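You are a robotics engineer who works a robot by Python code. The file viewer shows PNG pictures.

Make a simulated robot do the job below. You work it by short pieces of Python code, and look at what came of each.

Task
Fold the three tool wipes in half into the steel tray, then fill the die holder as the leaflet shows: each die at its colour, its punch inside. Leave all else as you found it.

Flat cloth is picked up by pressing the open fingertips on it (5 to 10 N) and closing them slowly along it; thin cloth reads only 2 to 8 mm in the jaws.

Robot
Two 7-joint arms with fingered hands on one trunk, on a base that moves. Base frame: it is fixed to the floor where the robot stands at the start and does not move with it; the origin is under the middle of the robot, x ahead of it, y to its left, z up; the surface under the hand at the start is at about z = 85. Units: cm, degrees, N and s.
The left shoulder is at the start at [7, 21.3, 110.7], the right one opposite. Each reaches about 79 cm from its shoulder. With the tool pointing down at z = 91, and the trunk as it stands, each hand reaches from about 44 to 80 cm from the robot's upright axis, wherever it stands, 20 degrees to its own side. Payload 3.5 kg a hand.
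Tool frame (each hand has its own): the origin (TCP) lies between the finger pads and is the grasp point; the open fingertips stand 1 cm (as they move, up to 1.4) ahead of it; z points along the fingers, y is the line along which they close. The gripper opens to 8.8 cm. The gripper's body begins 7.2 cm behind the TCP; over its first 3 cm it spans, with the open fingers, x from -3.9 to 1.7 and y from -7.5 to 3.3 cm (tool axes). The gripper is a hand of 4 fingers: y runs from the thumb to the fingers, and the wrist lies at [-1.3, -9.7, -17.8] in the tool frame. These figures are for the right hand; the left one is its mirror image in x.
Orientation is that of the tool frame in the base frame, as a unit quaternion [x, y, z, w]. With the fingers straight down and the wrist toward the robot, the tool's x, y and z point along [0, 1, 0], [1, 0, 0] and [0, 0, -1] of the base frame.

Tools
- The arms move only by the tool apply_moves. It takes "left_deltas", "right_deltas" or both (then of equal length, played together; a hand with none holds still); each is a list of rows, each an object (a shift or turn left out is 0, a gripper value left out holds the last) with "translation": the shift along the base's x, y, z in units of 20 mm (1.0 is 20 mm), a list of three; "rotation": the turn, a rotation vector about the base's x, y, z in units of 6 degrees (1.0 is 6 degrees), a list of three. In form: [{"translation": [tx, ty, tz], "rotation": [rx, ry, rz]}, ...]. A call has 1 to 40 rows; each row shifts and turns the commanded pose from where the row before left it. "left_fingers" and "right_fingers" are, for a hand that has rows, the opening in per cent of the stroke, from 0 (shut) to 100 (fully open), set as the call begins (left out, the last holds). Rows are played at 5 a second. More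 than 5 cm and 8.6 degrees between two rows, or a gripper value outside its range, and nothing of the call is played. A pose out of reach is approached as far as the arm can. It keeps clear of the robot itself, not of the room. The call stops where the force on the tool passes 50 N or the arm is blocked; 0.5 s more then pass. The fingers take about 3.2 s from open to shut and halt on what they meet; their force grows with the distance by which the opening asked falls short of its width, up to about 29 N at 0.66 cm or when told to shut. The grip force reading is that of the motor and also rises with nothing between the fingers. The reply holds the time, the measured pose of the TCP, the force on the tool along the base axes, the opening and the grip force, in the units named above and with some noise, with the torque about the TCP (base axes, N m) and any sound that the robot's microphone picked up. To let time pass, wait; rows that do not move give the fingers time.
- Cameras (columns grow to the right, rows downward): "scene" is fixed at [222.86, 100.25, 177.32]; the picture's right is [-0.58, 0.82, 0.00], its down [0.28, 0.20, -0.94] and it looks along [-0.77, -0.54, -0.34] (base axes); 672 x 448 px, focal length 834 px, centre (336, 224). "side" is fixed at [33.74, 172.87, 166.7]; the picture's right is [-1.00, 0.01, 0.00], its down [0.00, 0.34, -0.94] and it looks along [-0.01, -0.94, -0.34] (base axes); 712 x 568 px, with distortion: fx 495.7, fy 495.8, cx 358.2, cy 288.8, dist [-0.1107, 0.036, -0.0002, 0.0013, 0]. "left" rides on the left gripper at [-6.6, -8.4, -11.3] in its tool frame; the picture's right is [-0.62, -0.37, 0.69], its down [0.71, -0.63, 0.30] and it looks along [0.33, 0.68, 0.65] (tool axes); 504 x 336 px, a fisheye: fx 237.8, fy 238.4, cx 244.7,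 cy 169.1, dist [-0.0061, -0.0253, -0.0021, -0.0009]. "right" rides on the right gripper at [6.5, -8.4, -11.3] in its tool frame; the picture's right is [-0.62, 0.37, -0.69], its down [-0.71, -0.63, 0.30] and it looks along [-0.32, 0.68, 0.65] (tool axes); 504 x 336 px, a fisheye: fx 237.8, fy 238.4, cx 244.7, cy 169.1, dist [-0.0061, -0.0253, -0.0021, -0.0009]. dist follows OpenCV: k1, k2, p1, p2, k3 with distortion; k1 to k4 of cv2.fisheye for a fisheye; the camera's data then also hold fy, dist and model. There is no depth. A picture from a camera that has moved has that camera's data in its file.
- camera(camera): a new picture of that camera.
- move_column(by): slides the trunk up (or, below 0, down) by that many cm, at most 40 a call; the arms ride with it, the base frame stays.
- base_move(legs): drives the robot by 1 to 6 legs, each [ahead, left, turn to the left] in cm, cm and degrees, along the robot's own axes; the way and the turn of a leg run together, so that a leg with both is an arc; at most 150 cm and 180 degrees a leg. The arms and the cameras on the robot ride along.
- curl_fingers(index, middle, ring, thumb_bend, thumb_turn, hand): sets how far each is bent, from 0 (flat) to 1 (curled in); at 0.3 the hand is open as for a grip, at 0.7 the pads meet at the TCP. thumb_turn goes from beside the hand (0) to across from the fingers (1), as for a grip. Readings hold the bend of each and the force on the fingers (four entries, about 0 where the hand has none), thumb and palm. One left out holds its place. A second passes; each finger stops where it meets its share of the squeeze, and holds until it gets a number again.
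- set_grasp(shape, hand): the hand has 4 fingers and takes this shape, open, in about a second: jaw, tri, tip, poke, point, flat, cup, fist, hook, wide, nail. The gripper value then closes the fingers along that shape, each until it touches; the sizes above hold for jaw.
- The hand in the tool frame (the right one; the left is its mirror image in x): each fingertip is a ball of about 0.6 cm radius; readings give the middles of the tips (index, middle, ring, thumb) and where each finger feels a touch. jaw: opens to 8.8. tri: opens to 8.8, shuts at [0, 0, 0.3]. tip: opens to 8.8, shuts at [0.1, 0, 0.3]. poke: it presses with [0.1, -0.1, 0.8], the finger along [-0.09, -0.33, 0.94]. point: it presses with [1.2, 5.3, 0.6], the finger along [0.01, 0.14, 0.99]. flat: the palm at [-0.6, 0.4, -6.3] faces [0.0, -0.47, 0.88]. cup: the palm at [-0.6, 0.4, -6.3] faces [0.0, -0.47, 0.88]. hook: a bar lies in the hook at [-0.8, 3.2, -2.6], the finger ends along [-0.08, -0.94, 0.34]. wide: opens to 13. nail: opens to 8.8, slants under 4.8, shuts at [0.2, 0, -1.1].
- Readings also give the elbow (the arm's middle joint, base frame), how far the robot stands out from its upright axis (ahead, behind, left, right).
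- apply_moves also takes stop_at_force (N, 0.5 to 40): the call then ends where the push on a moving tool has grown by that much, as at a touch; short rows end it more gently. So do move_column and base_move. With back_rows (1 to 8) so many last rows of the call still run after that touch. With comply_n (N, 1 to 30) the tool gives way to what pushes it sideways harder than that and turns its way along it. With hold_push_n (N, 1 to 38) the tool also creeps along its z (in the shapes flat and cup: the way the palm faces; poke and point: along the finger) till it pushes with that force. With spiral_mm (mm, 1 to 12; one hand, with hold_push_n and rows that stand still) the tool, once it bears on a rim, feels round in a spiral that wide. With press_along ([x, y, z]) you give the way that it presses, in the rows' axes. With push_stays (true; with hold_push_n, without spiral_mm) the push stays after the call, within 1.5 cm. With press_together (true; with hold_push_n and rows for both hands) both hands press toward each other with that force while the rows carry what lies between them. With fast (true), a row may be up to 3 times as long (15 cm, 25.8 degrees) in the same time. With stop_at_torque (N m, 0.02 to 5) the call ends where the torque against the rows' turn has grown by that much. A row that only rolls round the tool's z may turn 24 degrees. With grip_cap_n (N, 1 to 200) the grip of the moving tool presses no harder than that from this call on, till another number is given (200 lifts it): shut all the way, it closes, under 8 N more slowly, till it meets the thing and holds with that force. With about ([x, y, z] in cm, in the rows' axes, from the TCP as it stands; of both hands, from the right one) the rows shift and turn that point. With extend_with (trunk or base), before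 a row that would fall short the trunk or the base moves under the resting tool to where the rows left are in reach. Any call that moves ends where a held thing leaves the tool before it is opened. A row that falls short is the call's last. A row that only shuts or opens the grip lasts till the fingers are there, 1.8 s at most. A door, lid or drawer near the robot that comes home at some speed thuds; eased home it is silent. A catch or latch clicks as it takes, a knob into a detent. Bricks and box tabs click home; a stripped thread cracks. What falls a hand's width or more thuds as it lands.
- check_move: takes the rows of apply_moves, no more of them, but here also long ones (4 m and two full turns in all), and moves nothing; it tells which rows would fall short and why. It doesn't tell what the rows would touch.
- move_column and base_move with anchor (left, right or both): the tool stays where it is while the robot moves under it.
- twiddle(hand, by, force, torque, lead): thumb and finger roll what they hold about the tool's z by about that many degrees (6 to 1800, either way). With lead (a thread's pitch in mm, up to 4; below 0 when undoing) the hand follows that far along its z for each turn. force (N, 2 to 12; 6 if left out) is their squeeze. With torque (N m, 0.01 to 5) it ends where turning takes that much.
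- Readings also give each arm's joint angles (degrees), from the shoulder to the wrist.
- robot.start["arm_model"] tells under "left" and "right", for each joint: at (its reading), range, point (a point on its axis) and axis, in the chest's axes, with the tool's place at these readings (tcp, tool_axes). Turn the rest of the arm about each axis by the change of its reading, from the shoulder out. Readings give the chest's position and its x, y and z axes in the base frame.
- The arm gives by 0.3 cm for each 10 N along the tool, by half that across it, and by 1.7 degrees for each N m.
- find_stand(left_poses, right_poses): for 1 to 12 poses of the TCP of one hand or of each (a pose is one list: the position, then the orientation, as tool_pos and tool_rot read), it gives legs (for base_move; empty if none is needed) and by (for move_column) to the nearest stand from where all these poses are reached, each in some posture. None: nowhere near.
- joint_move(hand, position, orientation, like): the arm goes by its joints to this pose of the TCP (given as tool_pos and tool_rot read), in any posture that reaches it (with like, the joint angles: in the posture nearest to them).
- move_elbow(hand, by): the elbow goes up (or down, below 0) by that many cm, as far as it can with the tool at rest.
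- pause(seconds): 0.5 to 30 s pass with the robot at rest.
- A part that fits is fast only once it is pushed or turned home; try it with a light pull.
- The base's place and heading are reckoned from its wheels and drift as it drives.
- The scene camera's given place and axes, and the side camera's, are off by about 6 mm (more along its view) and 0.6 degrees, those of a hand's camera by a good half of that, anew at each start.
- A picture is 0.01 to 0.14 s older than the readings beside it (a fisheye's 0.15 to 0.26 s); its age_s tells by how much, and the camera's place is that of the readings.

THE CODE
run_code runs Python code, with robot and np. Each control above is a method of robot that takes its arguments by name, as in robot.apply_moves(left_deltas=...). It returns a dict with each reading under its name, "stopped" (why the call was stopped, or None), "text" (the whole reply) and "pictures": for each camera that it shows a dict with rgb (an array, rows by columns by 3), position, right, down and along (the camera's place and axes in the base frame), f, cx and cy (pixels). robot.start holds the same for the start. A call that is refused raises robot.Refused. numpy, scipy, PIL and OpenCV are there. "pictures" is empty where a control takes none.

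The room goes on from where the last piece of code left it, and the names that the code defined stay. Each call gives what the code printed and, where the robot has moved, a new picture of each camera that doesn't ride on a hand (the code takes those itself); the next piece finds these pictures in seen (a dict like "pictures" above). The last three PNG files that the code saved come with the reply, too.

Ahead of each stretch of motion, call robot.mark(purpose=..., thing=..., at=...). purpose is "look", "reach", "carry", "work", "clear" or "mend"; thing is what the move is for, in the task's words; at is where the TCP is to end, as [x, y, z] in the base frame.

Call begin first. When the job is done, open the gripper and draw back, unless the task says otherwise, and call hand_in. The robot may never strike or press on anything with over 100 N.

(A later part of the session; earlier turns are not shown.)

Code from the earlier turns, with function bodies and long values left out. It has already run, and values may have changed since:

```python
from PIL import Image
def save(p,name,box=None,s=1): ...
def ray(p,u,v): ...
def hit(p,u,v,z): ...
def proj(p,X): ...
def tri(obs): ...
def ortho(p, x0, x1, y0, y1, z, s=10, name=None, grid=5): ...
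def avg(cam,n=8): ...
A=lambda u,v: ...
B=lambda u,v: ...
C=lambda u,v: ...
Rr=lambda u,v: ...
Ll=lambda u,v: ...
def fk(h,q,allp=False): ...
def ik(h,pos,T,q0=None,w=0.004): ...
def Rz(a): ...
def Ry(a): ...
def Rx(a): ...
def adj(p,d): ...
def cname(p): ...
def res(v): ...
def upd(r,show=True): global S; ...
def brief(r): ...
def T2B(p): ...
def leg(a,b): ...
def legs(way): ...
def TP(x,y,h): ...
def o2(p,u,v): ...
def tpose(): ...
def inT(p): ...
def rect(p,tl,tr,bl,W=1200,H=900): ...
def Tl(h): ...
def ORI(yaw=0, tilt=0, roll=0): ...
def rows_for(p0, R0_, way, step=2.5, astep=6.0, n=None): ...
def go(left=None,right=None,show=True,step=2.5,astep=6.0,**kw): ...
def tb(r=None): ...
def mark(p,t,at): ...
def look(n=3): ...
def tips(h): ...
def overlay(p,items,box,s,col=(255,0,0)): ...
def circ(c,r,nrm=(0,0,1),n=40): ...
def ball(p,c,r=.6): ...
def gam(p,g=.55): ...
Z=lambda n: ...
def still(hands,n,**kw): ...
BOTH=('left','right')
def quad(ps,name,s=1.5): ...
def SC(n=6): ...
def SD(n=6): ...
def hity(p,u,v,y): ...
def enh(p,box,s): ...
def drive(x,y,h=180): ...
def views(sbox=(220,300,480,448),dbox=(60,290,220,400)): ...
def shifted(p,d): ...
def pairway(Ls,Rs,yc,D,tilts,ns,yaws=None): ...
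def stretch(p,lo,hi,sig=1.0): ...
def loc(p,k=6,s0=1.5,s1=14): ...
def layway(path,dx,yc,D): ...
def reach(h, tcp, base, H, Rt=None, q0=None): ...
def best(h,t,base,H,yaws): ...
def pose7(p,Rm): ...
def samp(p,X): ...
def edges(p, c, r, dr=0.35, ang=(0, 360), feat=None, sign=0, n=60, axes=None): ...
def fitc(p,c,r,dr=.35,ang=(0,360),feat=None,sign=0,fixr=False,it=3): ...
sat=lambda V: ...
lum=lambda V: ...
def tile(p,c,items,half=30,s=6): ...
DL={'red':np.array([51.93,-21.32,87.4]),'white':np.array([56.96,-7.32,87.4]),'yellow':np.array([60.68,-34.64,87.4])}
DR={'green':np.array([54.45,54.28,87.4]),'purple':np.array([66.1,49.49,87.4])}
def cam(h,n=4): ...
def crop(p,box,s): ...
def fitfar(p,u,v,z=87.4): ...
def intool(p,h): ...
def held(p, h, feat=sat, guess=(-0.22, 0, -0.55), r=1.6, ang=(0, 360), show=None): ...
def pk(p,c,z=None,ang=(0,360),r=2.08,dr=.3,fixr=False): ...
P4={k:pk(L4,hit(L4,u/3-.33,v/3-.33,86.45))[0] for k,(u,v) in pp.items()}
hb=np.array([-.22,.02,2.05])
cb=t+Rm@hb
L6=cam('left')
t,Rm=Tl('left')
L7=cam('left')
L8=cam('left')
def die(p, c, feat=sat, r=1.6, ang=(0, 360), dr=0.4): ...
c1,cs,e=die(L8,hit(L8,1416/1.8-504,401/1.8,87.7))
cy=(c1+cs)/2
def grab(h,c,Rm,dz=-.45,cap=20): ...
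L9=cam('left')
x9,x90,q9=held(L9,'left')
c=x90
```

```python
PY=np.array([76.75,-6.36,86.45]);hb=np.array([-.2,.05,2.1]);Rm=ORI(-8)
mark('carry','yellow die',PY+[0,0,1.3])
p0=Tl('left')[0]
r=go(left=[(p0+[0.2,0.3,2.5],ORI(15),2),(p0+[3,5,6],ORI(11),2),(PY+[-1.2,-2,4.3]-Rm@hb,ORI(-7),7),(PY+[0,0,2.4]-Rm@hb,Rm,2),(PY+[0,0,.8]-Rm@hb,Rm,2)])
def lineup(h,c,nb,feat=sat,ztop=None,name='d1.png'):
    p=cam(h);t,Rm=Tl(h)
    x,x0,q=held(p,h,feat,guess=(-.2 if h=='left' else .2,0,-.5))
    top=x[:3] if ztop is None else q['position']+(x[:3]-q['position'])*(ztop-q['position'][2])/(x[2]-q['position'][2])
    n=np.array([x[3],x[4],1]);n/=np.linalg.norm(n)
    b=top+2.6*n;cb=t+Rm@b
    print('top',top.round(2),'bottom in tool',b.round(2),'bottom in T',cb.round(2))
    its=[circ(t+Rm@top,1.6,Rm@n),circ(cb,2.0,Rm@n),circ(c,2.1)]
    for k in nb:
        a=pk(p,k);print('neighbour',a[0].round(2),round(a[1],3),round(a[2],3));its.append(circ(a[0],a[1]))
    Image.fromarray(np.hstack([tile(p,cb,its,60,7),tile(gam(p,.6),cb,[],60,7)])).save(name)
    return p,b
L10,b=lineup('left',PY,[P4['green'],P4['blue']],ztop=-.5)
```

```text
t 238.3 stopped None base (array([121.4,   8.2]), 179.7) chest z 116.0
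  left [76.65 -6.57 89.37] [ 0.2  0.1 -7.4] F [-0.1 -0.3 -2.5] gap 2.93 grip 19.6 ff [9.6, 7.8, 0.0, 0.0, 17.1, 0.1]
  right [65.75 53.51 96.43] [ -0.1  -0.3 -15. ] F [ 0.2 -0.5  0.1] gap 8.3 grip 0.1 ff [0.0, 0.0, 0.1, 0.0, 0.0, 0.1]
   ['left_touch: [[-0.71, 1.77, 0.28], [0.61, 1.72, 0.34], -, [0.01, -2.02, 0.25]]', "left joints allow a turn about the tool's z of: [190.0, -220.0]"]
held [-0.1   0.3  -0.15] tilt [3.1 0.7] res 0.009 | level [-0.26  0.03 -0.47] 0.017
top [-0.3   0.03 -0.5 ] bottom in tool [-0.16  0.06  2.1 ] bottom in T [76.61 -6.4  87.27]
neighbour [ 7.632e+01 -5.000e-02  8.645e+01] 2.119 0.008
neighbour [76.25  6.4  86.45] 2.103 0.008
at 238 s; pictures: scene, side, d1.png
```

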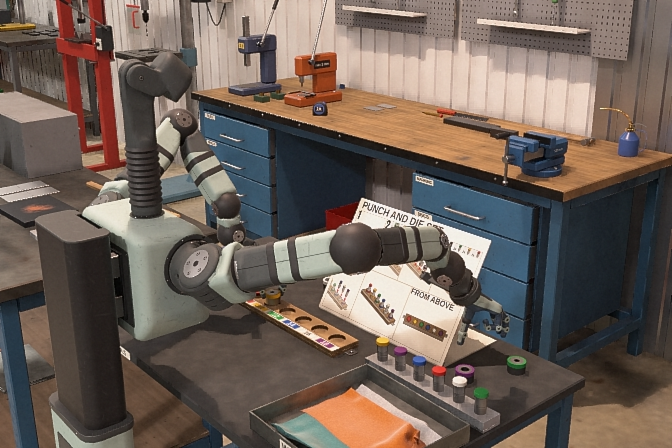

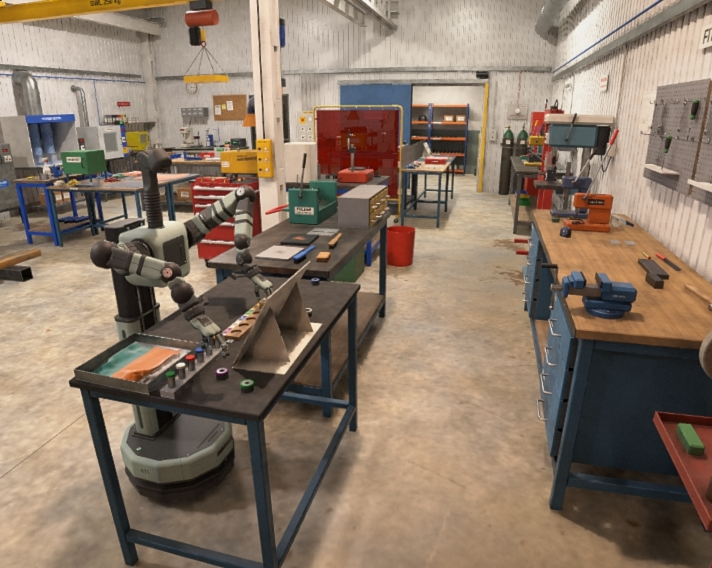

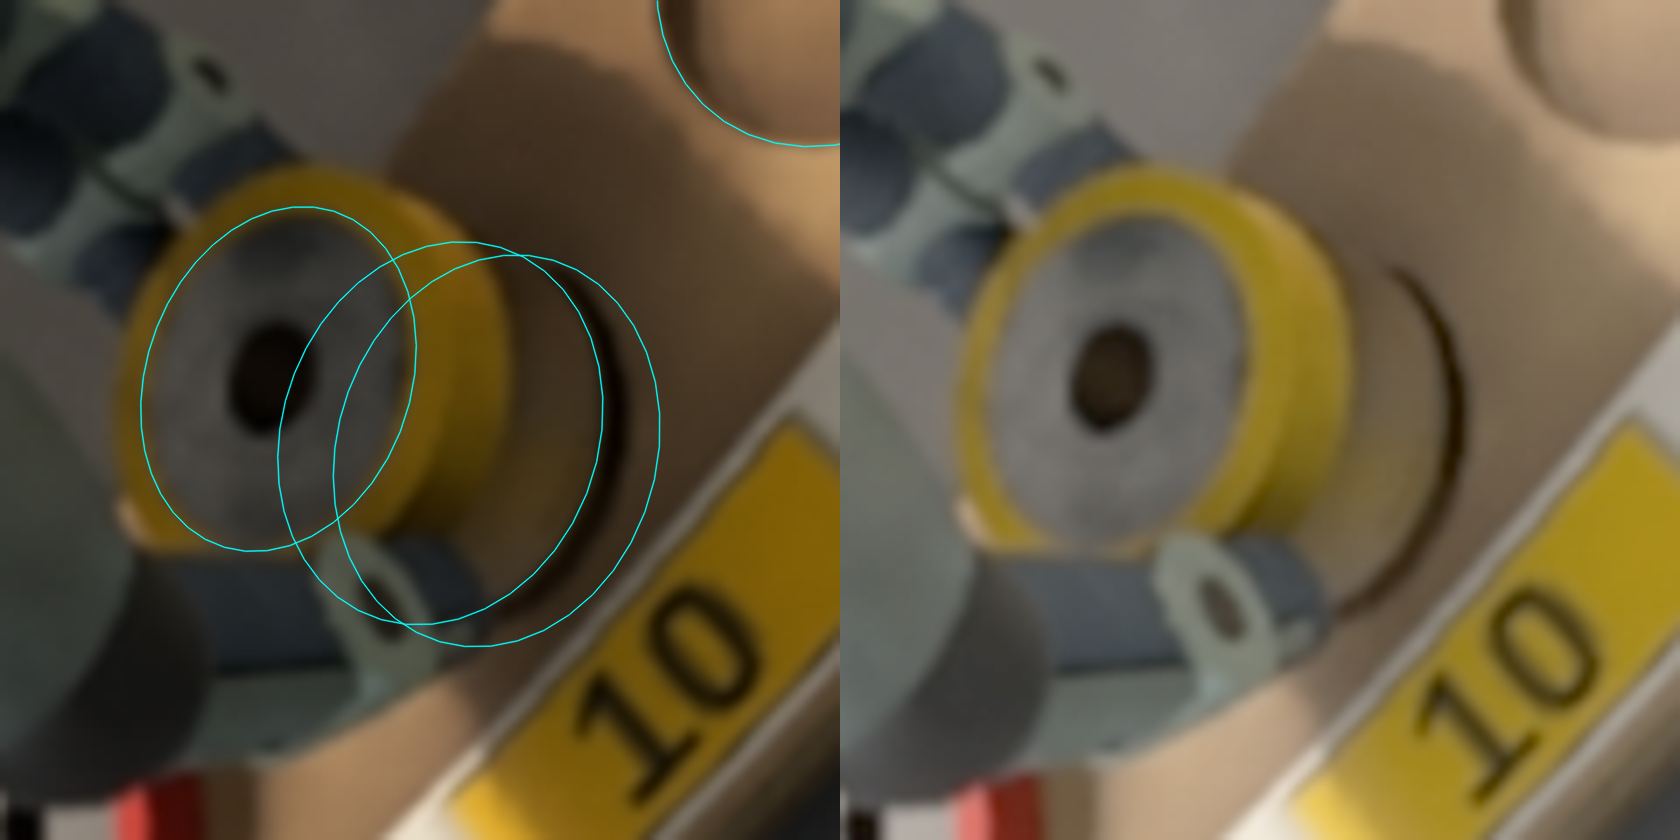

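```python
def insert(h,d,depth=2.2,f=9,Rm=None):
    t,R_=Tl(h);Rm=R_ if Rm is None else Rm
    d=np.r_[d[:2],0]
    r=go(**{h:[(t+d+[0,0,-.3],Rm,1),(t+d+[0,0,-depth],Rm,int(round(depth/.3)))]},stop_at_force=f)
    t2,R2=Tl(h);print('sank',(t-t2).round(2))
    return r
r=insert('left',[-.12,-.06])
L11,b=lineup('left',[76.5,-6.46,86.6],[P4['green']+[-.2,0,0]],ztop=-.5)
```

```text
t 239.9 stopped stopped in row 6 (left hand): the force on the tool changed by as much as was asked; the commanded pose now lies on the row's line, as far along as the tool got base (array([121.4,   8.2]), 179.7) chest z 115.99
  left [76.45 -6.58 88.76] [ 0.1  0.2 -7.4] F [ 0.2 -0.7 -1. ] gap 2.93 grip 20.0 ff [10.0, 7.5, 0.0, 0.0, 17.3, 0.0]
  right [65.73 53.51 96.41] [ -0.1  -0.3 -15. ] F [0.4 0.1 0.4] gap 8.3 grip 0.0 ff [0.0, 0.0, 0.1, 0.0, 0.0, 0.0]
   ['left_touch: [[-0.69, 1.74, 0.27], [0.64, 1.65, 0.37], -, [-0.25, -1.95, 0.19]]', "left joints allow a turn about the tool's z of: [190.0, -220.0]", "stopped in row 6 (left hand): the force on the tool changed by as much as was asked; the commanded pose now lies on the row's line, as far along as the tool got"]
sank [0.21 0.   0.61]
held [-0.18  0.13 -0.27] tilt [1.9 3.4] res 0.006 | level [-0.41 -0.23 -0.72] 0.026
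top [-0.31 -0.05 -0.5 ] bottom in tool [-0.23  0.1   2.09] bottom in T [76.37 -6.34 86.67]
neighbour [7.641e+01 3.000e-02 8.645e+01] 2.117 0.011
at 240 s; pictures: scene, side, d1.png
```

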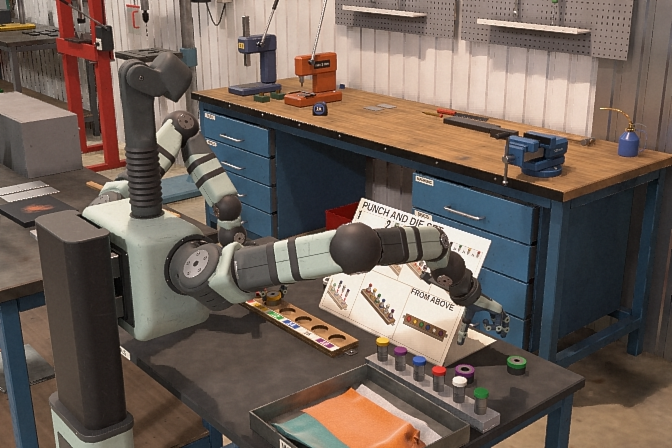

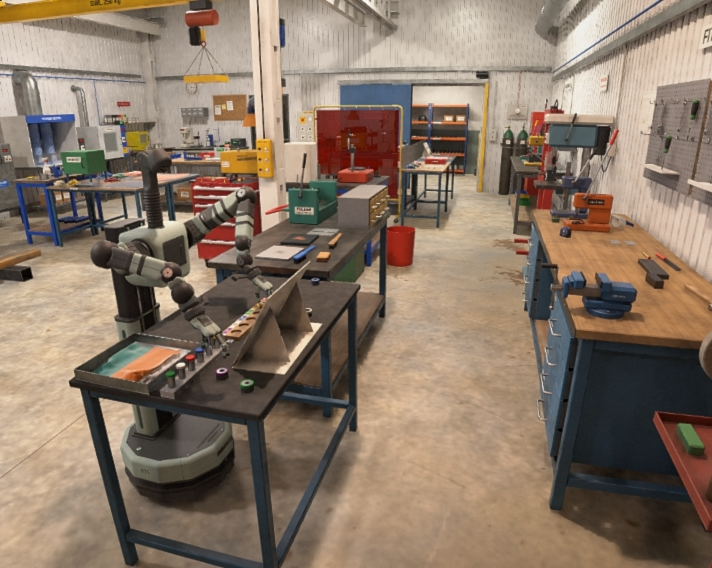

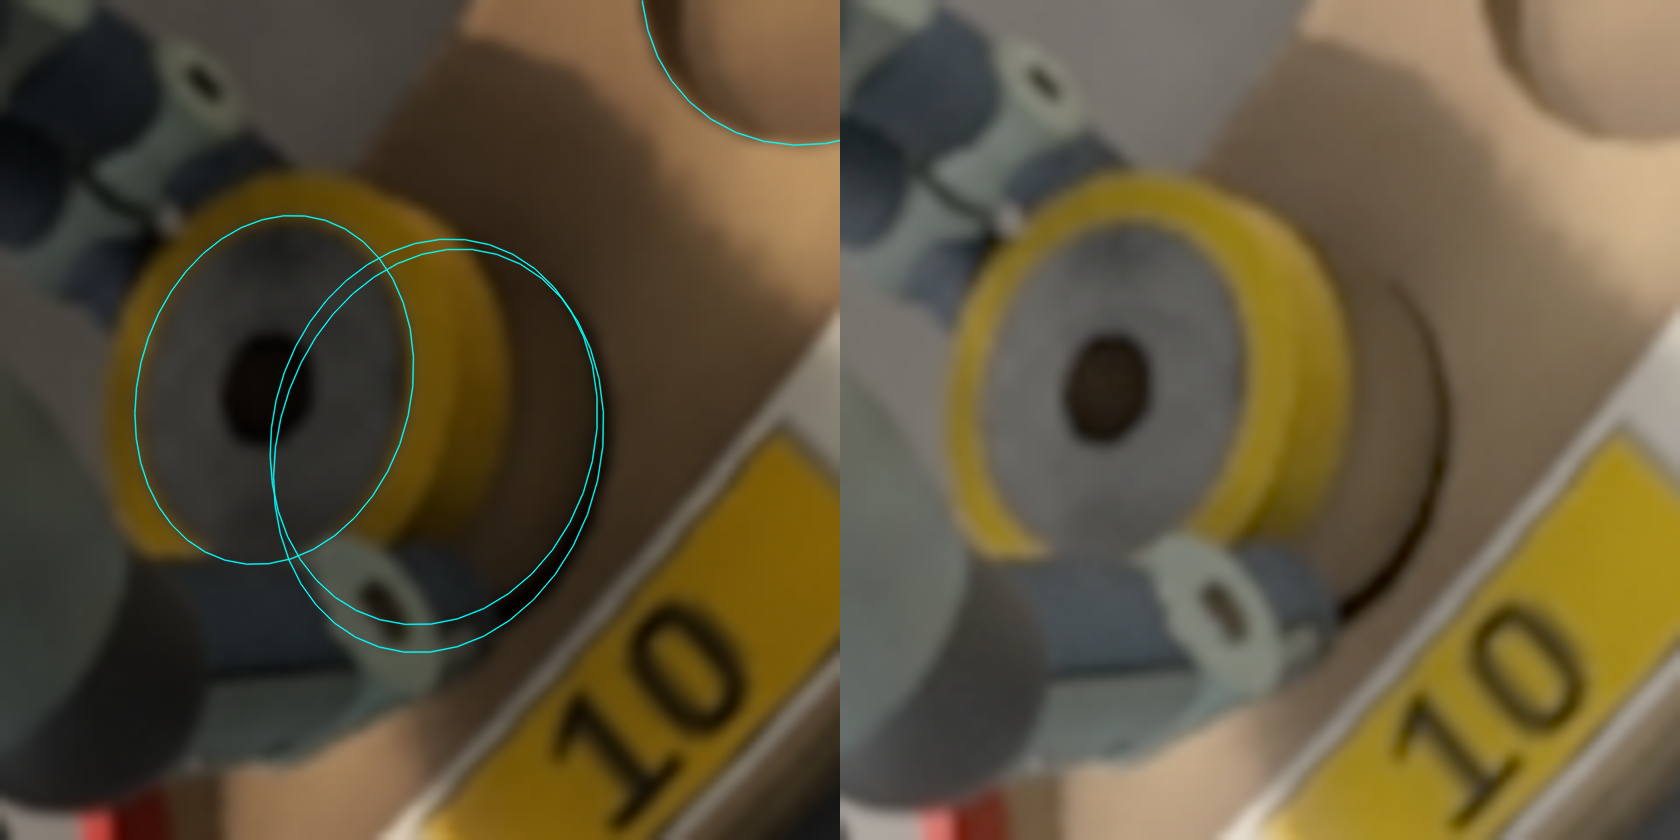

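```python
t,Rm=Tl('left');d=np.array([.2,-.08,0])
r=go(left=[(t+d+[0,0,.03],Rm,2),(t+d+[0,0,-1.5],Rm,6)],stop_at_force=9)
print('sank',(t-Tl('left')[0]).round(2))
L11,b=lineup('left',[76.58,-6.40,86.6],[P4['green']+[-.2,0,0]],ztop=-.5)
```

```text
t 242.2 stopped stopped in row 8 (left hand): the force on the tool changed by as much as was asked; the commanded pose now lies on the row's line, as far along as the tool got base (array([121.4,   8.2]), 179.7) chest z 115.99
  left [76.68 -6.62 87.86] [ 0.1  0.1 -7.4] F [-0.6 -0.1 -0.4] gap 2.93 grip 19.5 ff [10.4, 7.9, 0.0, 0.0, 17.0, 0.0]
  right [65.75 53.51 96.43] [ -0.1  -0.3 -15. ] F [0.3 0.2 0. ] gap 8.3 grip 0.1 ff [0.0, 0.0, 0.1, 0.0, 0.0, 0.0]
   ['left_touch: [[-0.69, 1.84, 0.32], [0.57, 1.7, 0.27], -, [-0.08, -1.84, 0.15]]', "left joints allow a turn about the tool's z of: [190.0, -220.0]", "stopped in row 8 (left hand): the force on the tool changed by as much as was asked; the commanded pose now lies on the row's line, as far along as the tool got"]
sank [-0.23  0.04  0.9 ]
held [-0.14  0.28 -0.28] tilt [1.8 1.4] res 0.008 | level [-0.26  0.09 -0.51] 0.015
top [-0.27  0.11 -0.5 ] bottom in tool [-0.19  0.17  2.1 ] bottom in T [76.53 -6.41 85.76]
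neighbour [7.643e+01 3.000e-02 8.645e+01] 2.126 0.008
at 242 s; pictures: scene, side, d1.png
```

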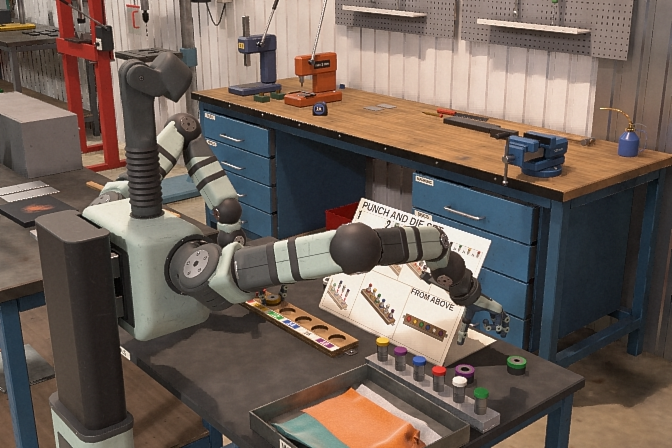

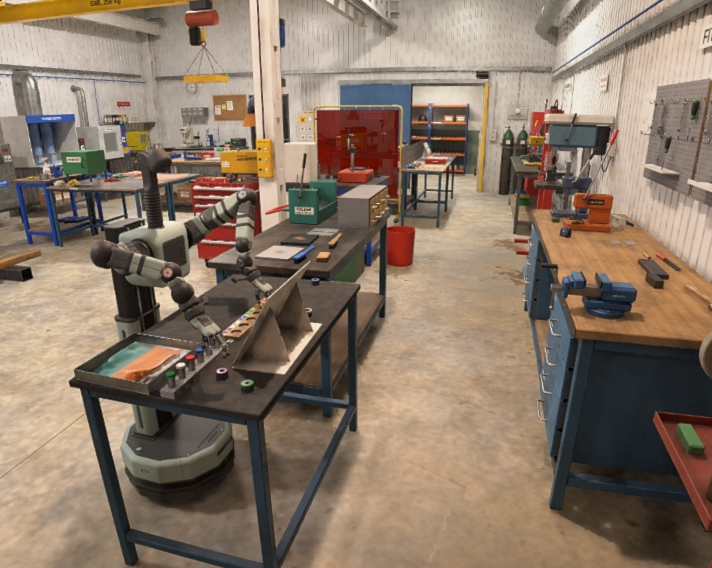

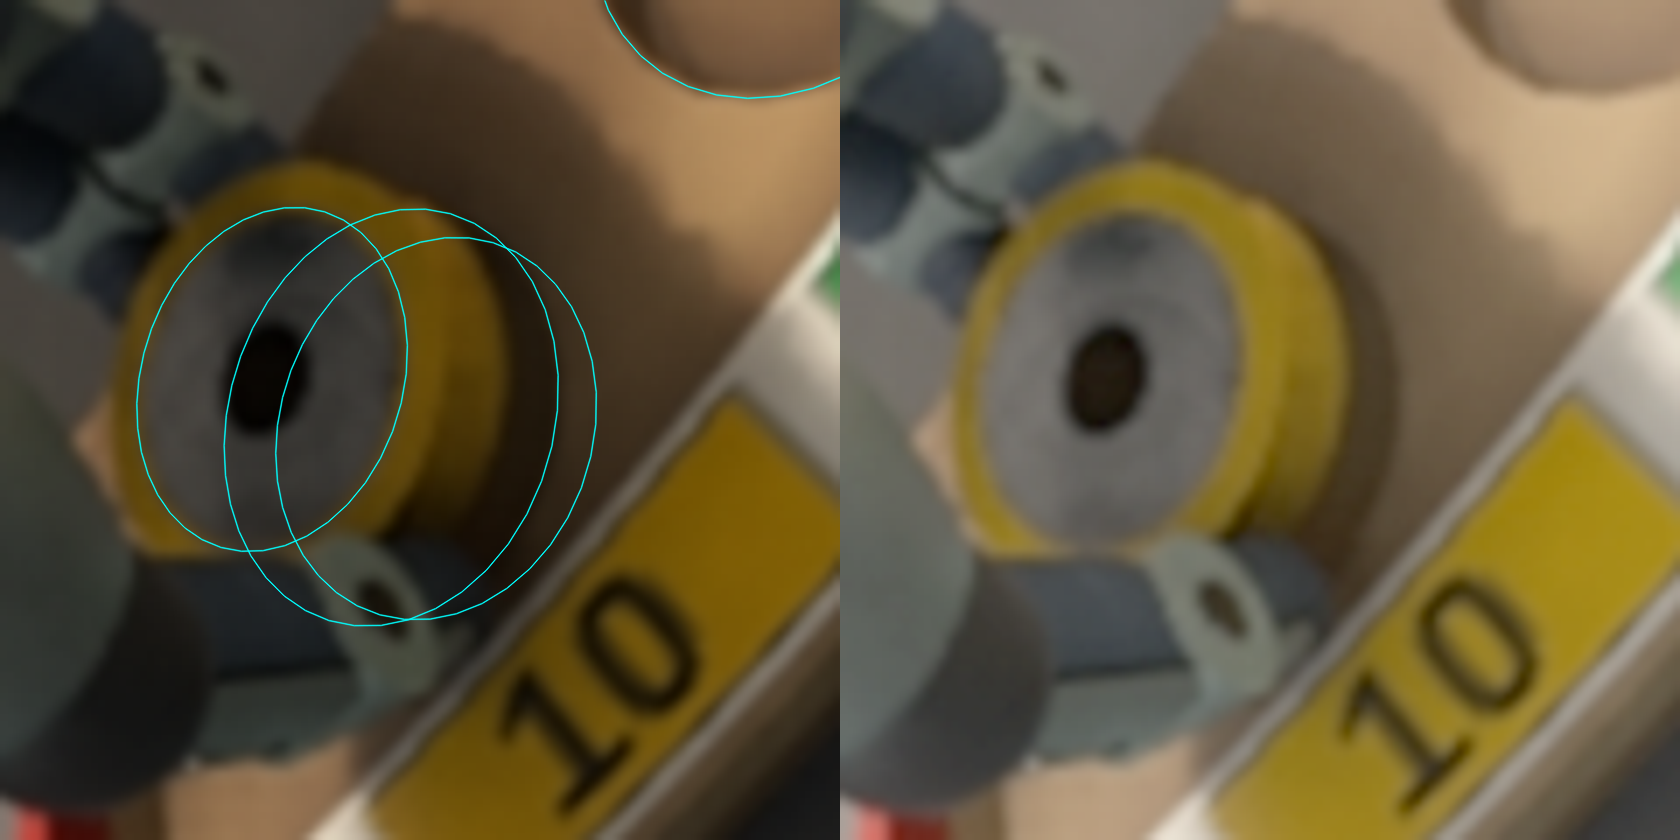

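```python
def letgo(h,thing,pct=70,up=3.5):
    t,Rm=Tl(h)
    mark('clear',thing,t+[0,0,up])
    return go(**{h:[(t,Rm,1),(t+[0,0,up],Rm,2)],h+'_fingers':pct})
r=letgo('left','yellow die')
L12,R2=look(4)
die(L12,[76.55,-6.4,88.3])
for k in DR:die(R2,DR[k]+[0,0,.3])
quad([(L12,R2)],'l1.png',2)
for y in (0,5):
    print(robot.check_move(right_deltas=rows_for(*Tl('right'),[([54.8,54.35,90],ORI(y),3),([54.8,54.35,87.1],ORI(y),1)]))['text'])
    print(reach('right',[54.8,54.35,87.1],(121.4,8.2,179.7),116,ORI(y)))
```

```text
t 245.1 stopped None base (array([121.4,   8.2]), 179.7) chest z 116.01
  left [76.81 -6.65 91.26] [ 0.2  0.1 -7.4] F [ 0.1 -0.3 -0.3] gap 6.1 grip 0.1 ff [0.0, 0.1, 0.0, 0.0, 0.0, 0.0]
  right [65.77 53.52 96.44] [ -0.1  -0.3 -15. ] F [-0.   0.1 -0.1] gap 8.3 grip 0.1 ff [0.0, 0.0, 0.1, 0.0, 0.1, 0.1]
   ["left joints allow a turn about the tool's z of: [190.0, -220.0]"]
die at given z [76.73 -6.36 88.3 ] r 1.592 res 0.005 -> by size [76.69 -6.39 88.23]
die at given z [54.72 54.36 87.7 ] r 1.549 res 0.019 -> by size [54.14 54.66 87.03]
die at given z [66.27 49.6  87.7 ] r 1.598 res 0.005 -> by size [66.26 49.61 87.68]
every row is in reach
right fingertips at the last pose, as now bent (base frame): [[62.0, 38.8, 86.9], [62.3, 40.3, 86.7], [68.1, 40.2, 91.7], [71.8, 36.9, 87.0]]
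(array([ 95.81565972,  36.78210457,  32.69545431,  37.37695823,
        13.06172355, -27.19644341, -52.77791952]), np.float64(0.0), 35)
every row is in reach
right fingertips at the last pose, as now bent (base frame): [[62.0, 38.4, 86.9], [62.1, 39.8, 86.7], [67.9, 40.3, 91.7], [71.9, 37.3, 87.0]]
(array([ 94.06984446,  36.2206767 ,  30.93938496,  33.49866521,
         8.21240573, -32.35109564, -53.84521977]), np.float64(0.0), 31)
at 245 s; pictures: scene, side
```

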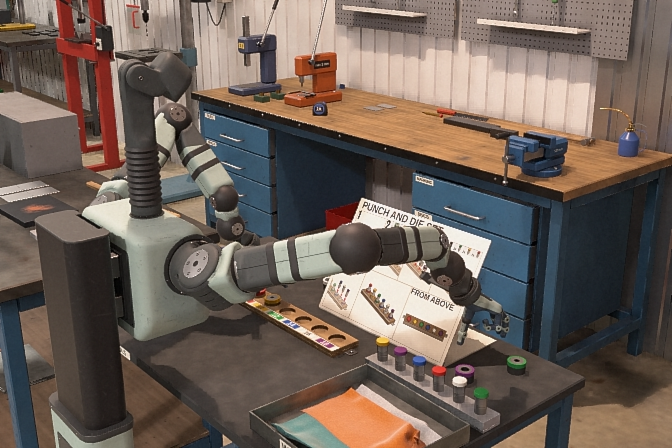

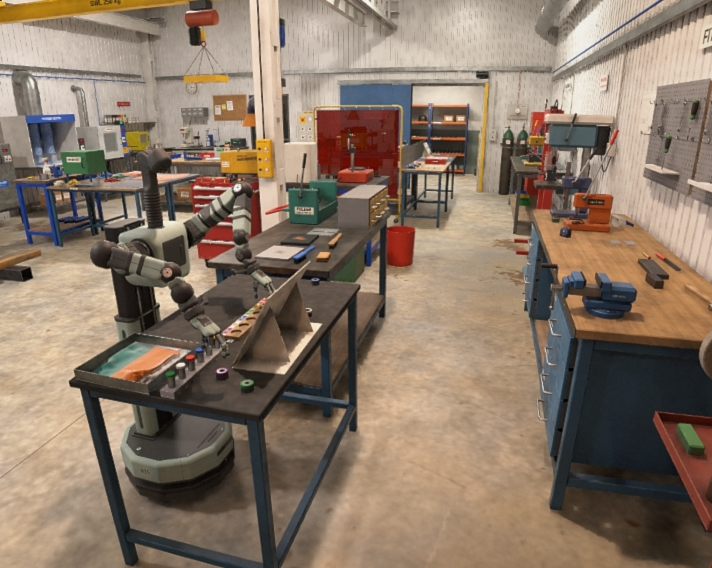

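View /workdir/runs/start0/l1.png

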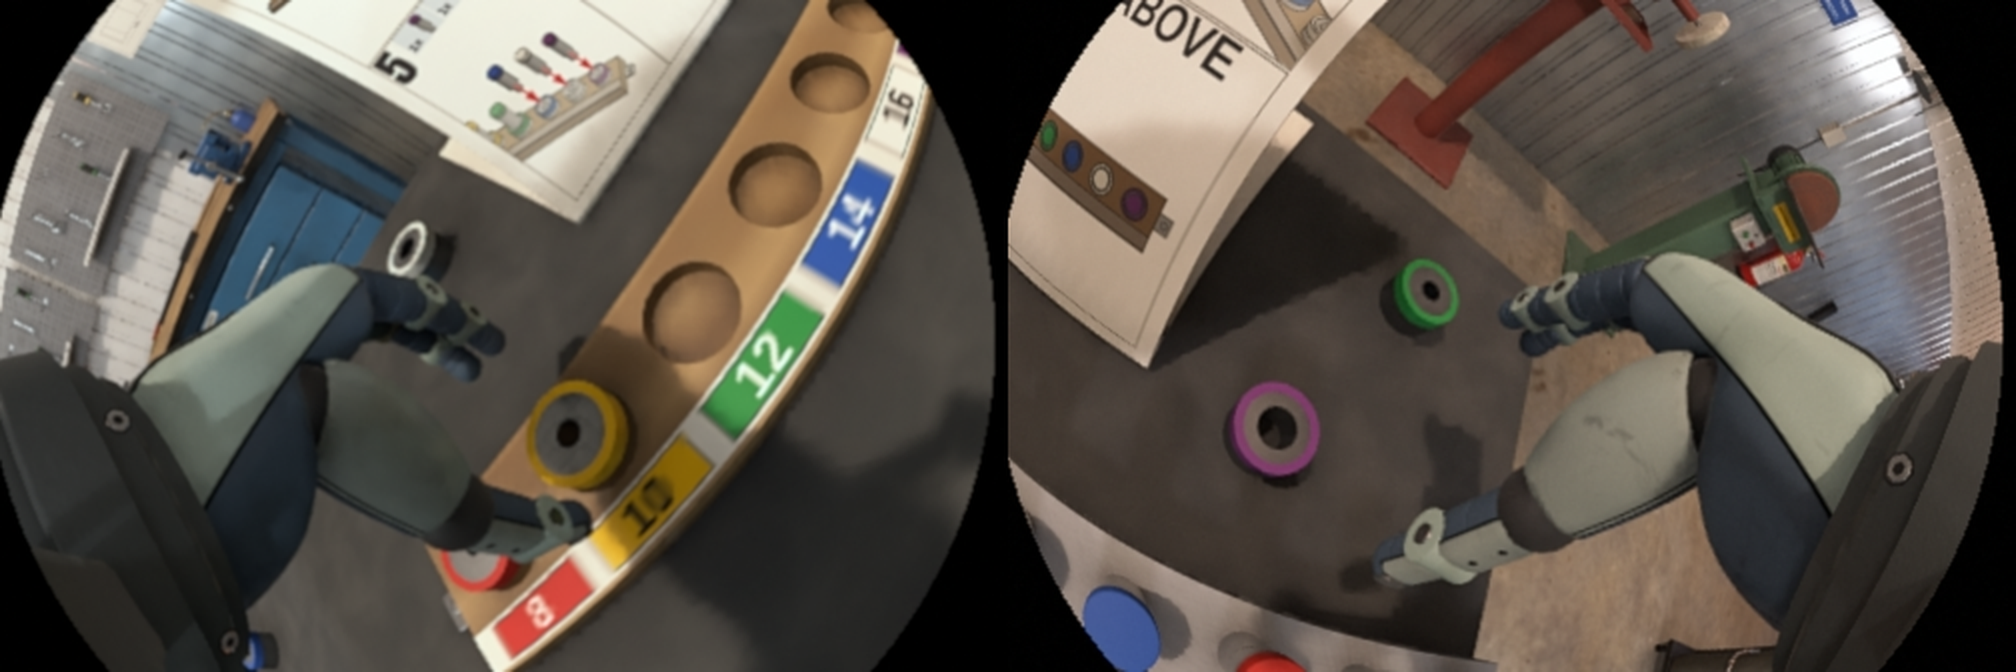

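```python
print('leaflet corners',hit(R2,(1147-1008)/2,368/2,85).round(1),hit(L12,578/2,222/2,85).round(1))
DR['green']=np.array([54.7,54.37,87.6]);DL['blue']=np.array([67.65,-44.95,87.7])
mark('reach','green die',DR['green'])
r=go(left=[(np.array([76,-11,93.5]),ORI(-4),2),(DL['blue']+[1,3,4.8],ORI(18),8),(DL['blue']+[0,0,2.5],ORI(20),2)],
     right=[(DR['green']+[2,0,5],ORI(-3),8),(DR['green']+[0,0,2.5],ORI(0),4)],right_fingers=70)
L13,R3=look(4)
cb1,cb2,e1=die(L13,DL['blue']);cg1,cg2,e2=die(R3,DR['green'])
quad([(L13,R3)],'l1.png',1.5)
```

```text
leaflet corners [66.4 43.1 85. ] [66.9  0.7 85. ]
t 248.6 stopped None base (array([121.4,   8.2]), 179.7) chest z 116.03
  left [ 67.6  -44.96  90.19] [-0.1 -0.2 19.6] F [ 0.  -0.4 -0.3] gap 6.1 grip 0.0 ff [0.0, 0.0, 0.0, 0.0, 0.1, 0.0]
  right [54.6  54.31 90.2 ] [ 0.2 -0.1  0. ] F [ 0.2  0.1 -0.1] gap 6.22 grip 0.1 ff [0.1, 0.1, 0.0, 0.1, 0.0, 0.1]
   ["left joints allow a turn about the tool's z of: [70.0, -80.0]", "right joints allow a turn about the tool's z of: [50.0, -10.0]"]
die at given z [ 67.9  -44.66  87.7 ] r 1.546 res 0.006 -> by size [ 67.71 -44.97  87.22]
die at given z [54.71 54.67 87.6 ] r 1.613 res 0.008 -> by size [54.78 54.62 87.72]
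at 249 s; pictures: scene, side, l1.png
```

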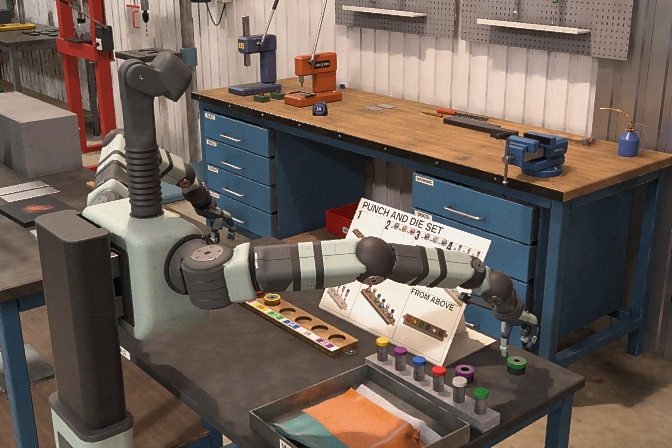

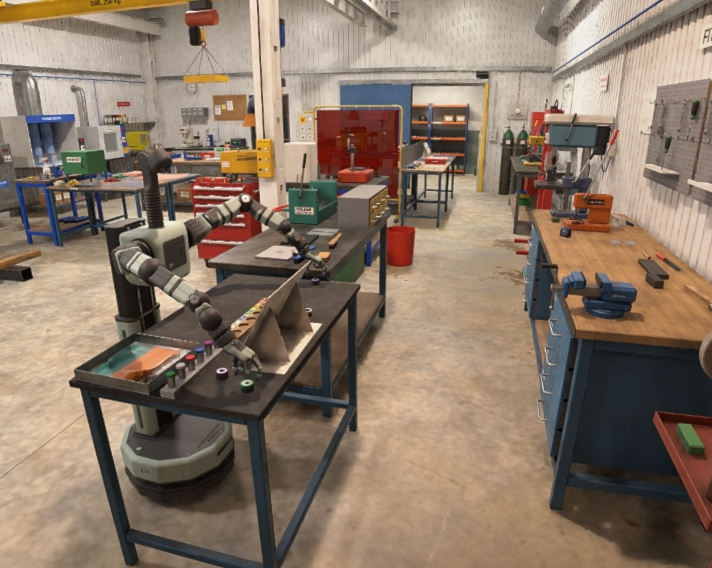

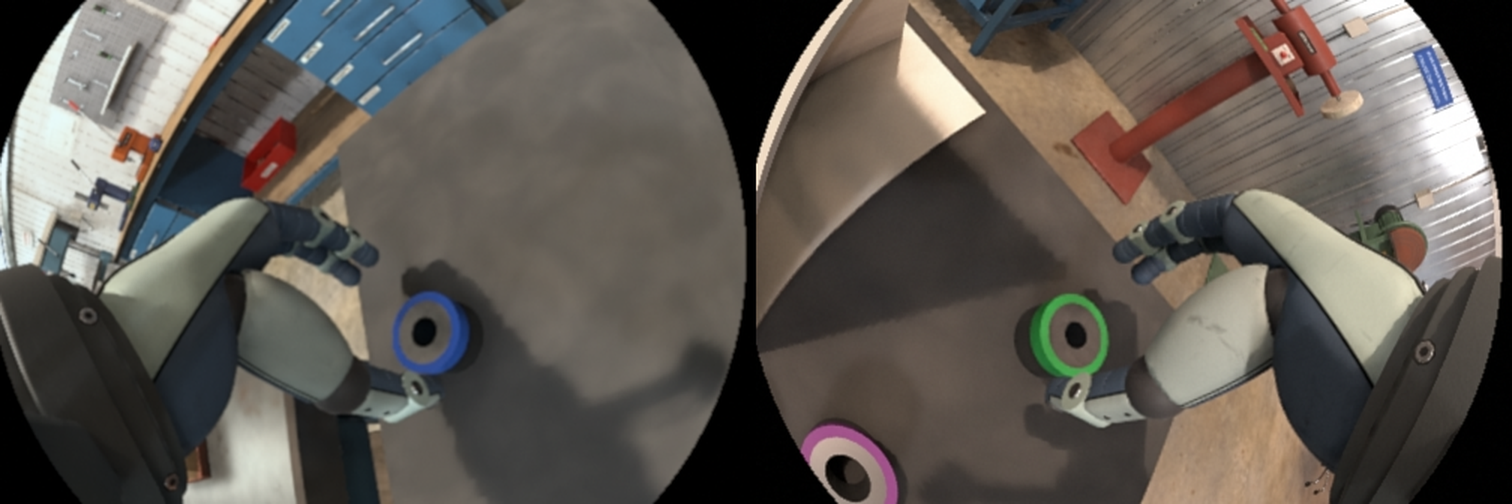

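```python
FE={'red':lambda V:V[...,0]-V[...,1],'yellow':lambda V:(V[...,0]+V[...,1])/2-V[...,2],'green':lambda V:V[...,1]-V[...,0],'blue':lambda V:V[...,2]-V[...,0],'white':lum,'purple':lambda V:(V[...,0]+V[...,2])/2-V[...,1]}
cb1,cb2,e1=die(L13,[67.8,-44.8,87.5],FE['blue']);cg1,cg2,e2=die(R3,[54.75,54.64,87.65],FE['green'])
cb=(cb1+cb2)/2;cg=(cg1+cg2)/2;print(cb,cg)
assert abs(cb[2]-87.5)<.3 and abs(cg[2]-87.65)<.3
r=go(left=[(cb+[0,0,-.45]-ORI(20)@[-.2,0,0],ORI(20),3)],right=[(cg+[0,0,-.45]-ORI(0)@[.1,0,0],ORI(0),3)],stop_at_force=6)
if not r['stopped']:r=still(BOTH,2,left_fingers=0,right_fingers=0,grip_cap_n=20)
L14,R4=look(4)
xb,xb0,qb=held(L14,'left',FE['blue']);xg,xg0,qg=held(R4,'right',FE['green'],guess=(.1,0,-.5))
Image.fromarray(np.hstack([tile(q,c,[circ(c,1.6),circ(c,2.0),circ(c+[0,0,1],2.0),circ(c+[0,0,2.6],2.0)],55,6) for q,c in((qb,xb0),(qg,xg0))])).save('d1.png')
```

```text
die at given z [ 67.82 -44.79  87.5 ] r 1.567 res 0.006 -> by size [ 67.7  -44.97  87.2 ]
die at given z [54.74 54.65 87.65] r 1.605 res 0.006 -> by size [54.77 54.62 87.7 ]
[ 67.75895418 -44.88123669  87.35234586] [54.75795387 54.63590685 87.67326797]
t 250.5 stopped None base (array([121.4,   8.2]), 179.7) chest z 116.04
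  left [ 67.87 -45.09  86.9 ] [ 0.2  0.  20.3] F [ 0.  -0.1 -0.3] gap 6.1 grip 0.1 ff [0.0, 0.1, 0.1, 0.1, 0.0, 0.0]
  right [54.82 54.71 87.15] [-0.2  0.1  0.2] F [-0.1  0.3  0. ] gap 6.22 grip 0.0 ff [0.1, 0.1, 0.1, 0.0, 0.0, 0.0]
   ["left joints allow a turn about the tool's z of: [70.0, -80.0]", "right joints allow a turn about the tool's z of: [50.0, -10.0]"]
t 252.8 stopped None base (array([121.4,   8.2]), 179.7) chest z 116.03
  left [ 67.89 -45.11  86.88] [ 0.2  0.  20.3] F [ 0.3 -0.3 -0.2] gap 3.05 grip 13.4 ff [7.2, 6.5, 0.1, 0.0, 13.3, 0.0]
  right [54.81 54.72 87.14] [-0.2  0.1  0. ] F [-0.2  0.4  0. ] gap 3.07 grip 14.3 ff [6.6, 6.7, 0.0, 0.0, 13.5, 0.1]
   ['left_mean force: [-0.05, -0.3, -0.27]', 'left_touch: [[-0.65, 1.8, 0.24], [0.65, 1.71, 0.3], -, [-0.08, -2.0, 0.15]]', 'right_mean force: [-0.22, 0.33, -0.02]', 'right_touch: [[0.62, 1.77, 0.38], [-0.84, 2.0, 0.22], -, [0.06, -1.88, 0.3]]', "left joints allow a turn about the tool's z of: [70.0, -80.0]", "right joints allow a turn about the tool's z of: [50.0, -10.0]"]
held [-0.04  0.28 -0.25] tilt [1.  0.5] res 0.007 | level [-0.1   0.19 -0.36] 0.009
held [-0.05  0.07 -0.57] tilt [-0.7 -0.2] res 0.01 | level [-0.03  0.02 -0.61] 0.008
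at 253 s; pictures: scene, side, d1.png
```

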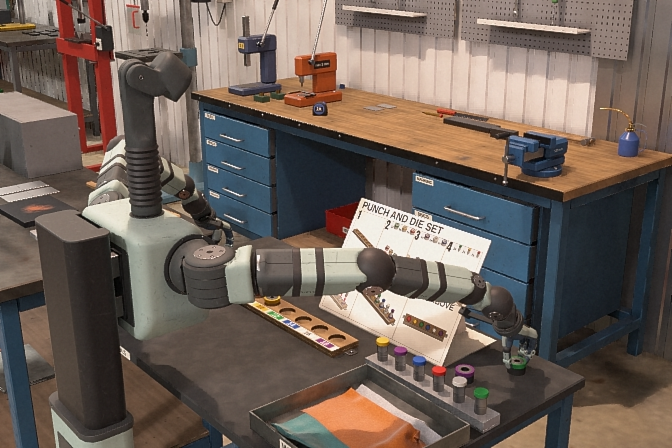

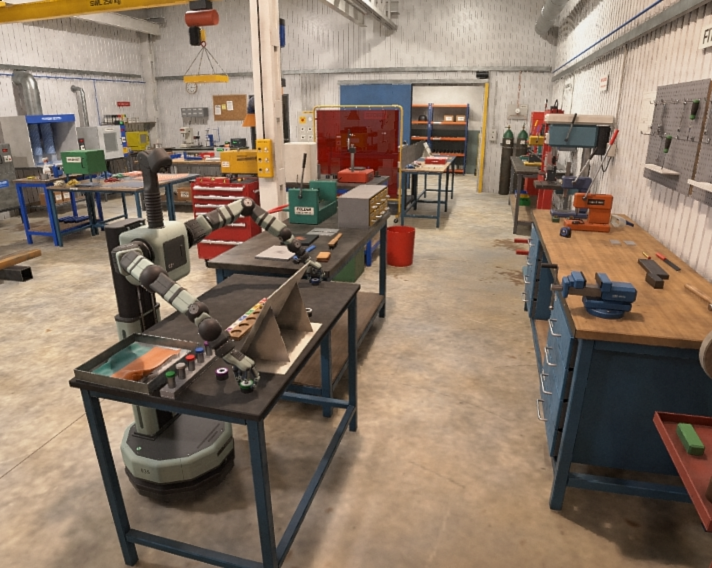

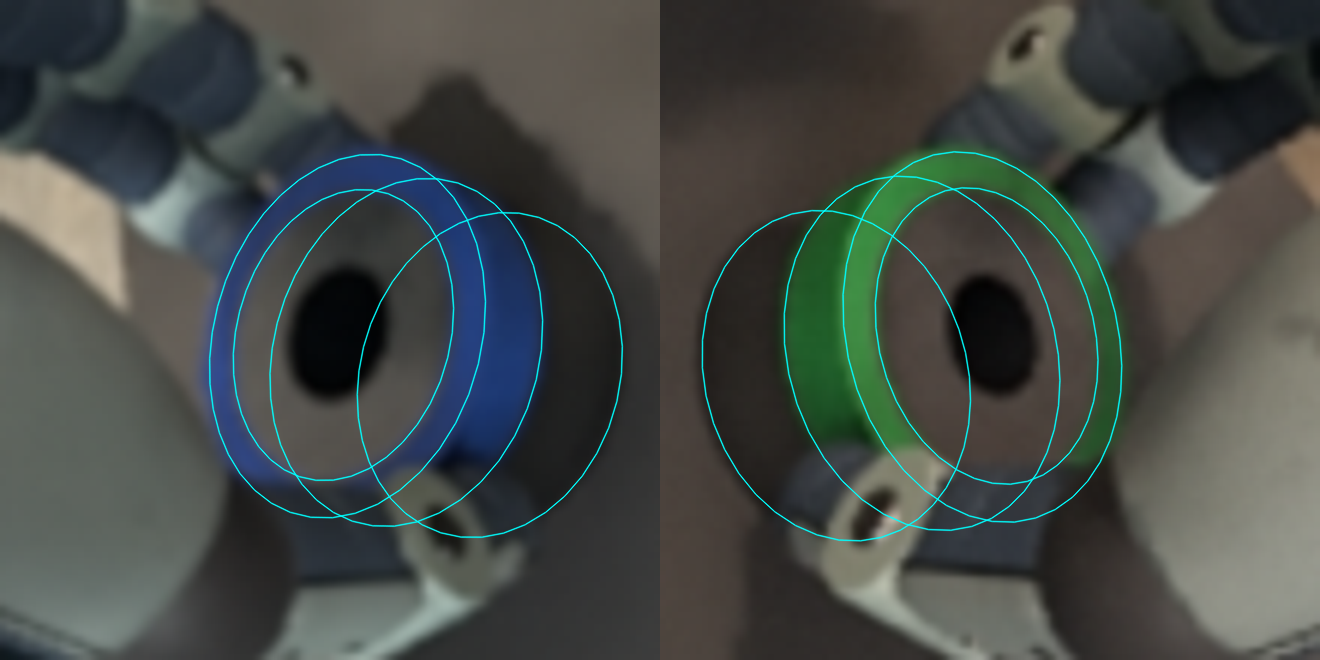

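```python
tb()
PG=np.array([76.8,.6,86.5])
way=[(Tl('right')[0]+[.4,0,2.5],ORI(0),2),(np.array([61,54,94]),ORI(0),3),(np.array([70,50,97]),ORI(2),3),(np.array([75,42,97.3]),ORI(6),3),(np.array([76,28,96.5]),ORI(16),4),(PG+[-1,1,7.2],ORI(33),7)]
ck=robot.check_move(right_deltas=rows_for(*Tl('right'),way+[(PG+[0,0,1.2],ORI(35),3)]))['text'];print(ck)
if ck.startswith('every'):
    mark('carry','green die',PG+[0,0,1.2])
    r=go(right=way)
    R5=cam('right');save(R5,'l1.png',None,2.4)
```

```text
t 252.8 stopped None base (array([121.4,   8.2]), 179.7) chest z 116.03
  left [ 67.89 -45.11  86.88] [ 0.2  0.  20.3] F [ 0.3 -0.3 -0.2] gap 3.05 grip 13.4 ff [7.2, 6.5, 0.1, 0.0, 13.3, 0.0]
  right [54.81 54.72 87.14] [-0.2  0.1  0. ] F [-0.2  0.4  0. ] gap 3.07 grip 14.3 ff [6.6, 6.7, 0.0, 0.0, 13.5, 0.1]
   ['left_mean force: [-0.05, -0.3, -0.27]', 'left_touch: [[-0.65, 1.8, 0.24], [0.65, 1.71, 0.3], -, [-0.08, -2.0, 0.15]]', 'right_mean force: [-0.22, 0.33, -0.02]', 'right_touch: [[0.62, 1.77, 0.38], [-0.84, 2.0, 0.22], -, [0.06, -1.88, 0.3]]', "left joints allow a turn about the tool's z of: [70.0, -80.0]", "right joints allow a turn about the tool's z of: [50.0, -10.0]"]
every row is in reach
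right fingertips at the last pose, as now bent (base frame): [[72.7, -20.7, 87.3], [72.0, -19.3, 87.4], [74.3, -17.1, 92.8], [76.5, -18.5, 87.5]]
t 258.5 stopped None base (array([121.4,   8.2]), 179.7) chest z 116.0
  left [ 67.84 -45.17  86.91] [ 0.2  0.  20.3] F [ 0.6 -0.6  0.8] gap 3.0 grip 13.9 ff [7.3, 6.9, 0.0, 0.0, 13.8, 0.0]
  right [75.8   1.71 93.74] [-0.1 -0.1 33. ] F [ 0.1  0.  -2.3] gap 2.93 grip 20.2 ff [9.4, 9.9, 0.1, 0.0, 19.3, 0.0]
   ['left_touch: [[-0.72, 1.78, 0.38], [0.56, 1.65, 0.31], -, [-0.2, -1.97, 0.17]]', 'right_touch: [[0.64, 1.79, 0.35], [-0.83, 1.96, 0.27], -, [-0.08, -1.75, 0.24]]', "right joints allow a turn about the tool's z of: [50.0, -150.0]"]
at 259 s; pictures: scene, side, l1.png
```

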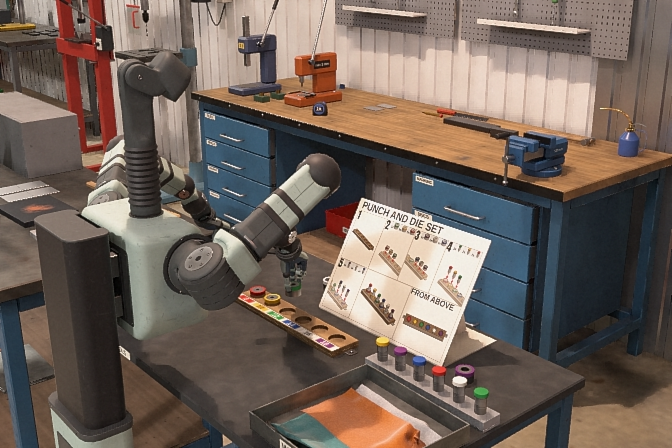

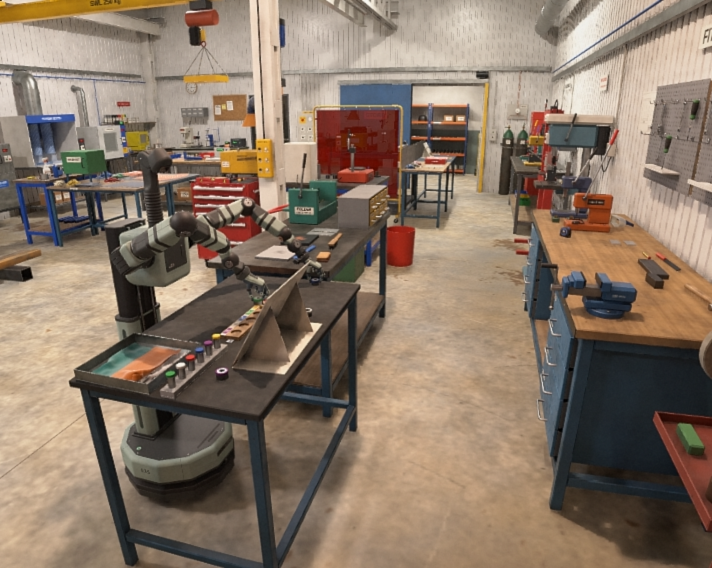

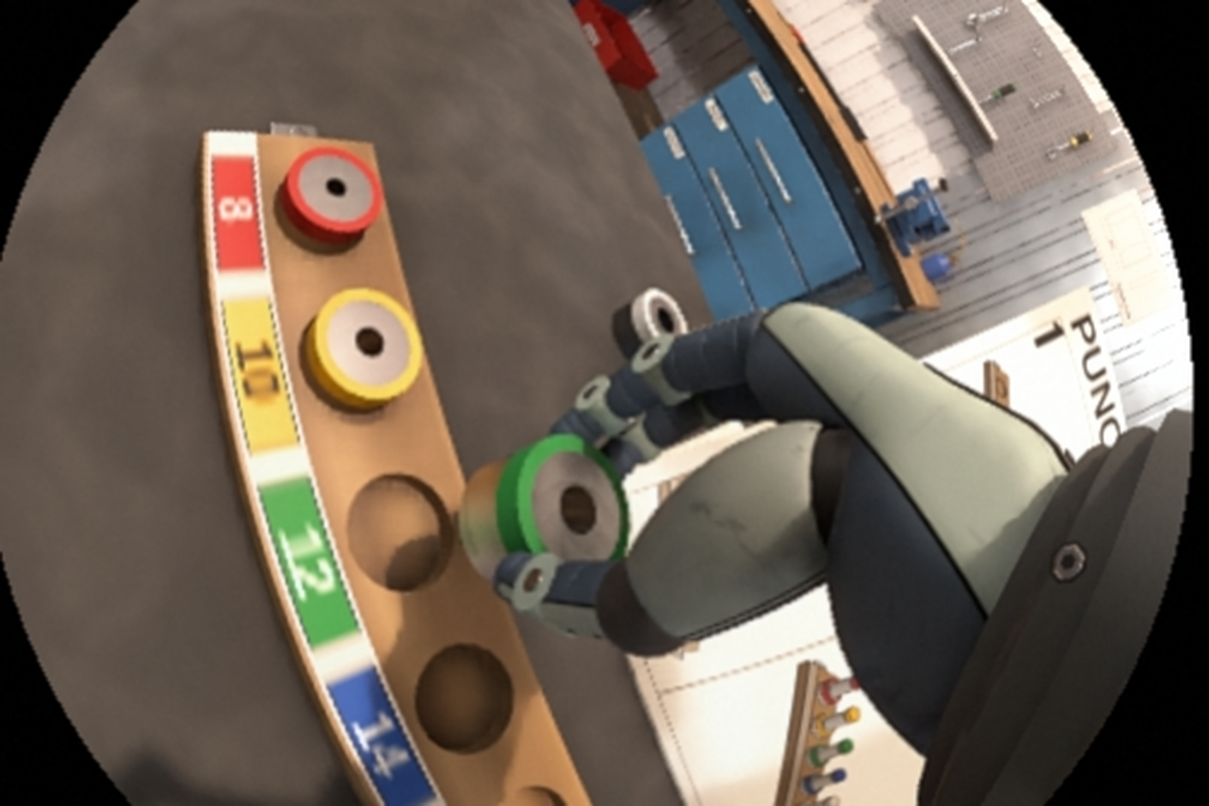

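```python
for z in (86.3,86.6):
    a=pk(R5,hit(R5,400/2.4,533/2.4,z));b_=pk(R5,hit(R5,465/2.4,698/2.4,z));print(z,a[0].round(2),round(a[1],3),round(a[2],3),b_[0].round(2),round(b_[1],3),np.linalg.norm(a[0]-b_[0]).round(2))
    y=die(R5,hit(R5,369/2.4,341/2.4,z+1.75),FE['yellow'])[0];rd=die(R5,hit(R5,335/2.4,186/2.4,z+1.75),FE['red'])[0];print('  pitch',np.linalg.norm(y-rd).round(2),np.linalg.norm((y-a[0])[:2]).round(2))
xg,xg0,qg=held(R5,'right',FE['green'],guess=(0,0,-.55))
```

```text
86.3 [76.73  0.98 86.3 ] 2.189 0.014 [76.67  7.72 86.3 ] 2.183 6.74
die at given z [76.8  -5.69 88.05] r 1.654 res 0.005 -> by size [77.11 -5.48 88.6 ]
die at given z [ 76.85 -12.4   88.05] r 1.646 res 0.007 -> by size [ 77.12 -12.02  88.53]
  pitch 6.71 6.67
86.6 [76.89  0.98 86.6 ] 2.155 0.013 [76.82  7.61 86.6 ] 2.148 6.63
die at given z [76.97 -5.57 88.35] r 1.624 res 0.005 -> by size [77.11 -5.48 88.6 ]
die at given z [ 77.02 -12.16  88.35] r 1.617 res 0.007 -> by size [ 77.12 -12.02  88.53]
  pitch 6.59 6.55
held [-0.12  0.02 -0.58] tilt [-0.9 -0.2] res 0.01 | level [-0.09 -0.04 -0.64] 0.012
at 259 s; pictures: none, as the robot has not moved
```

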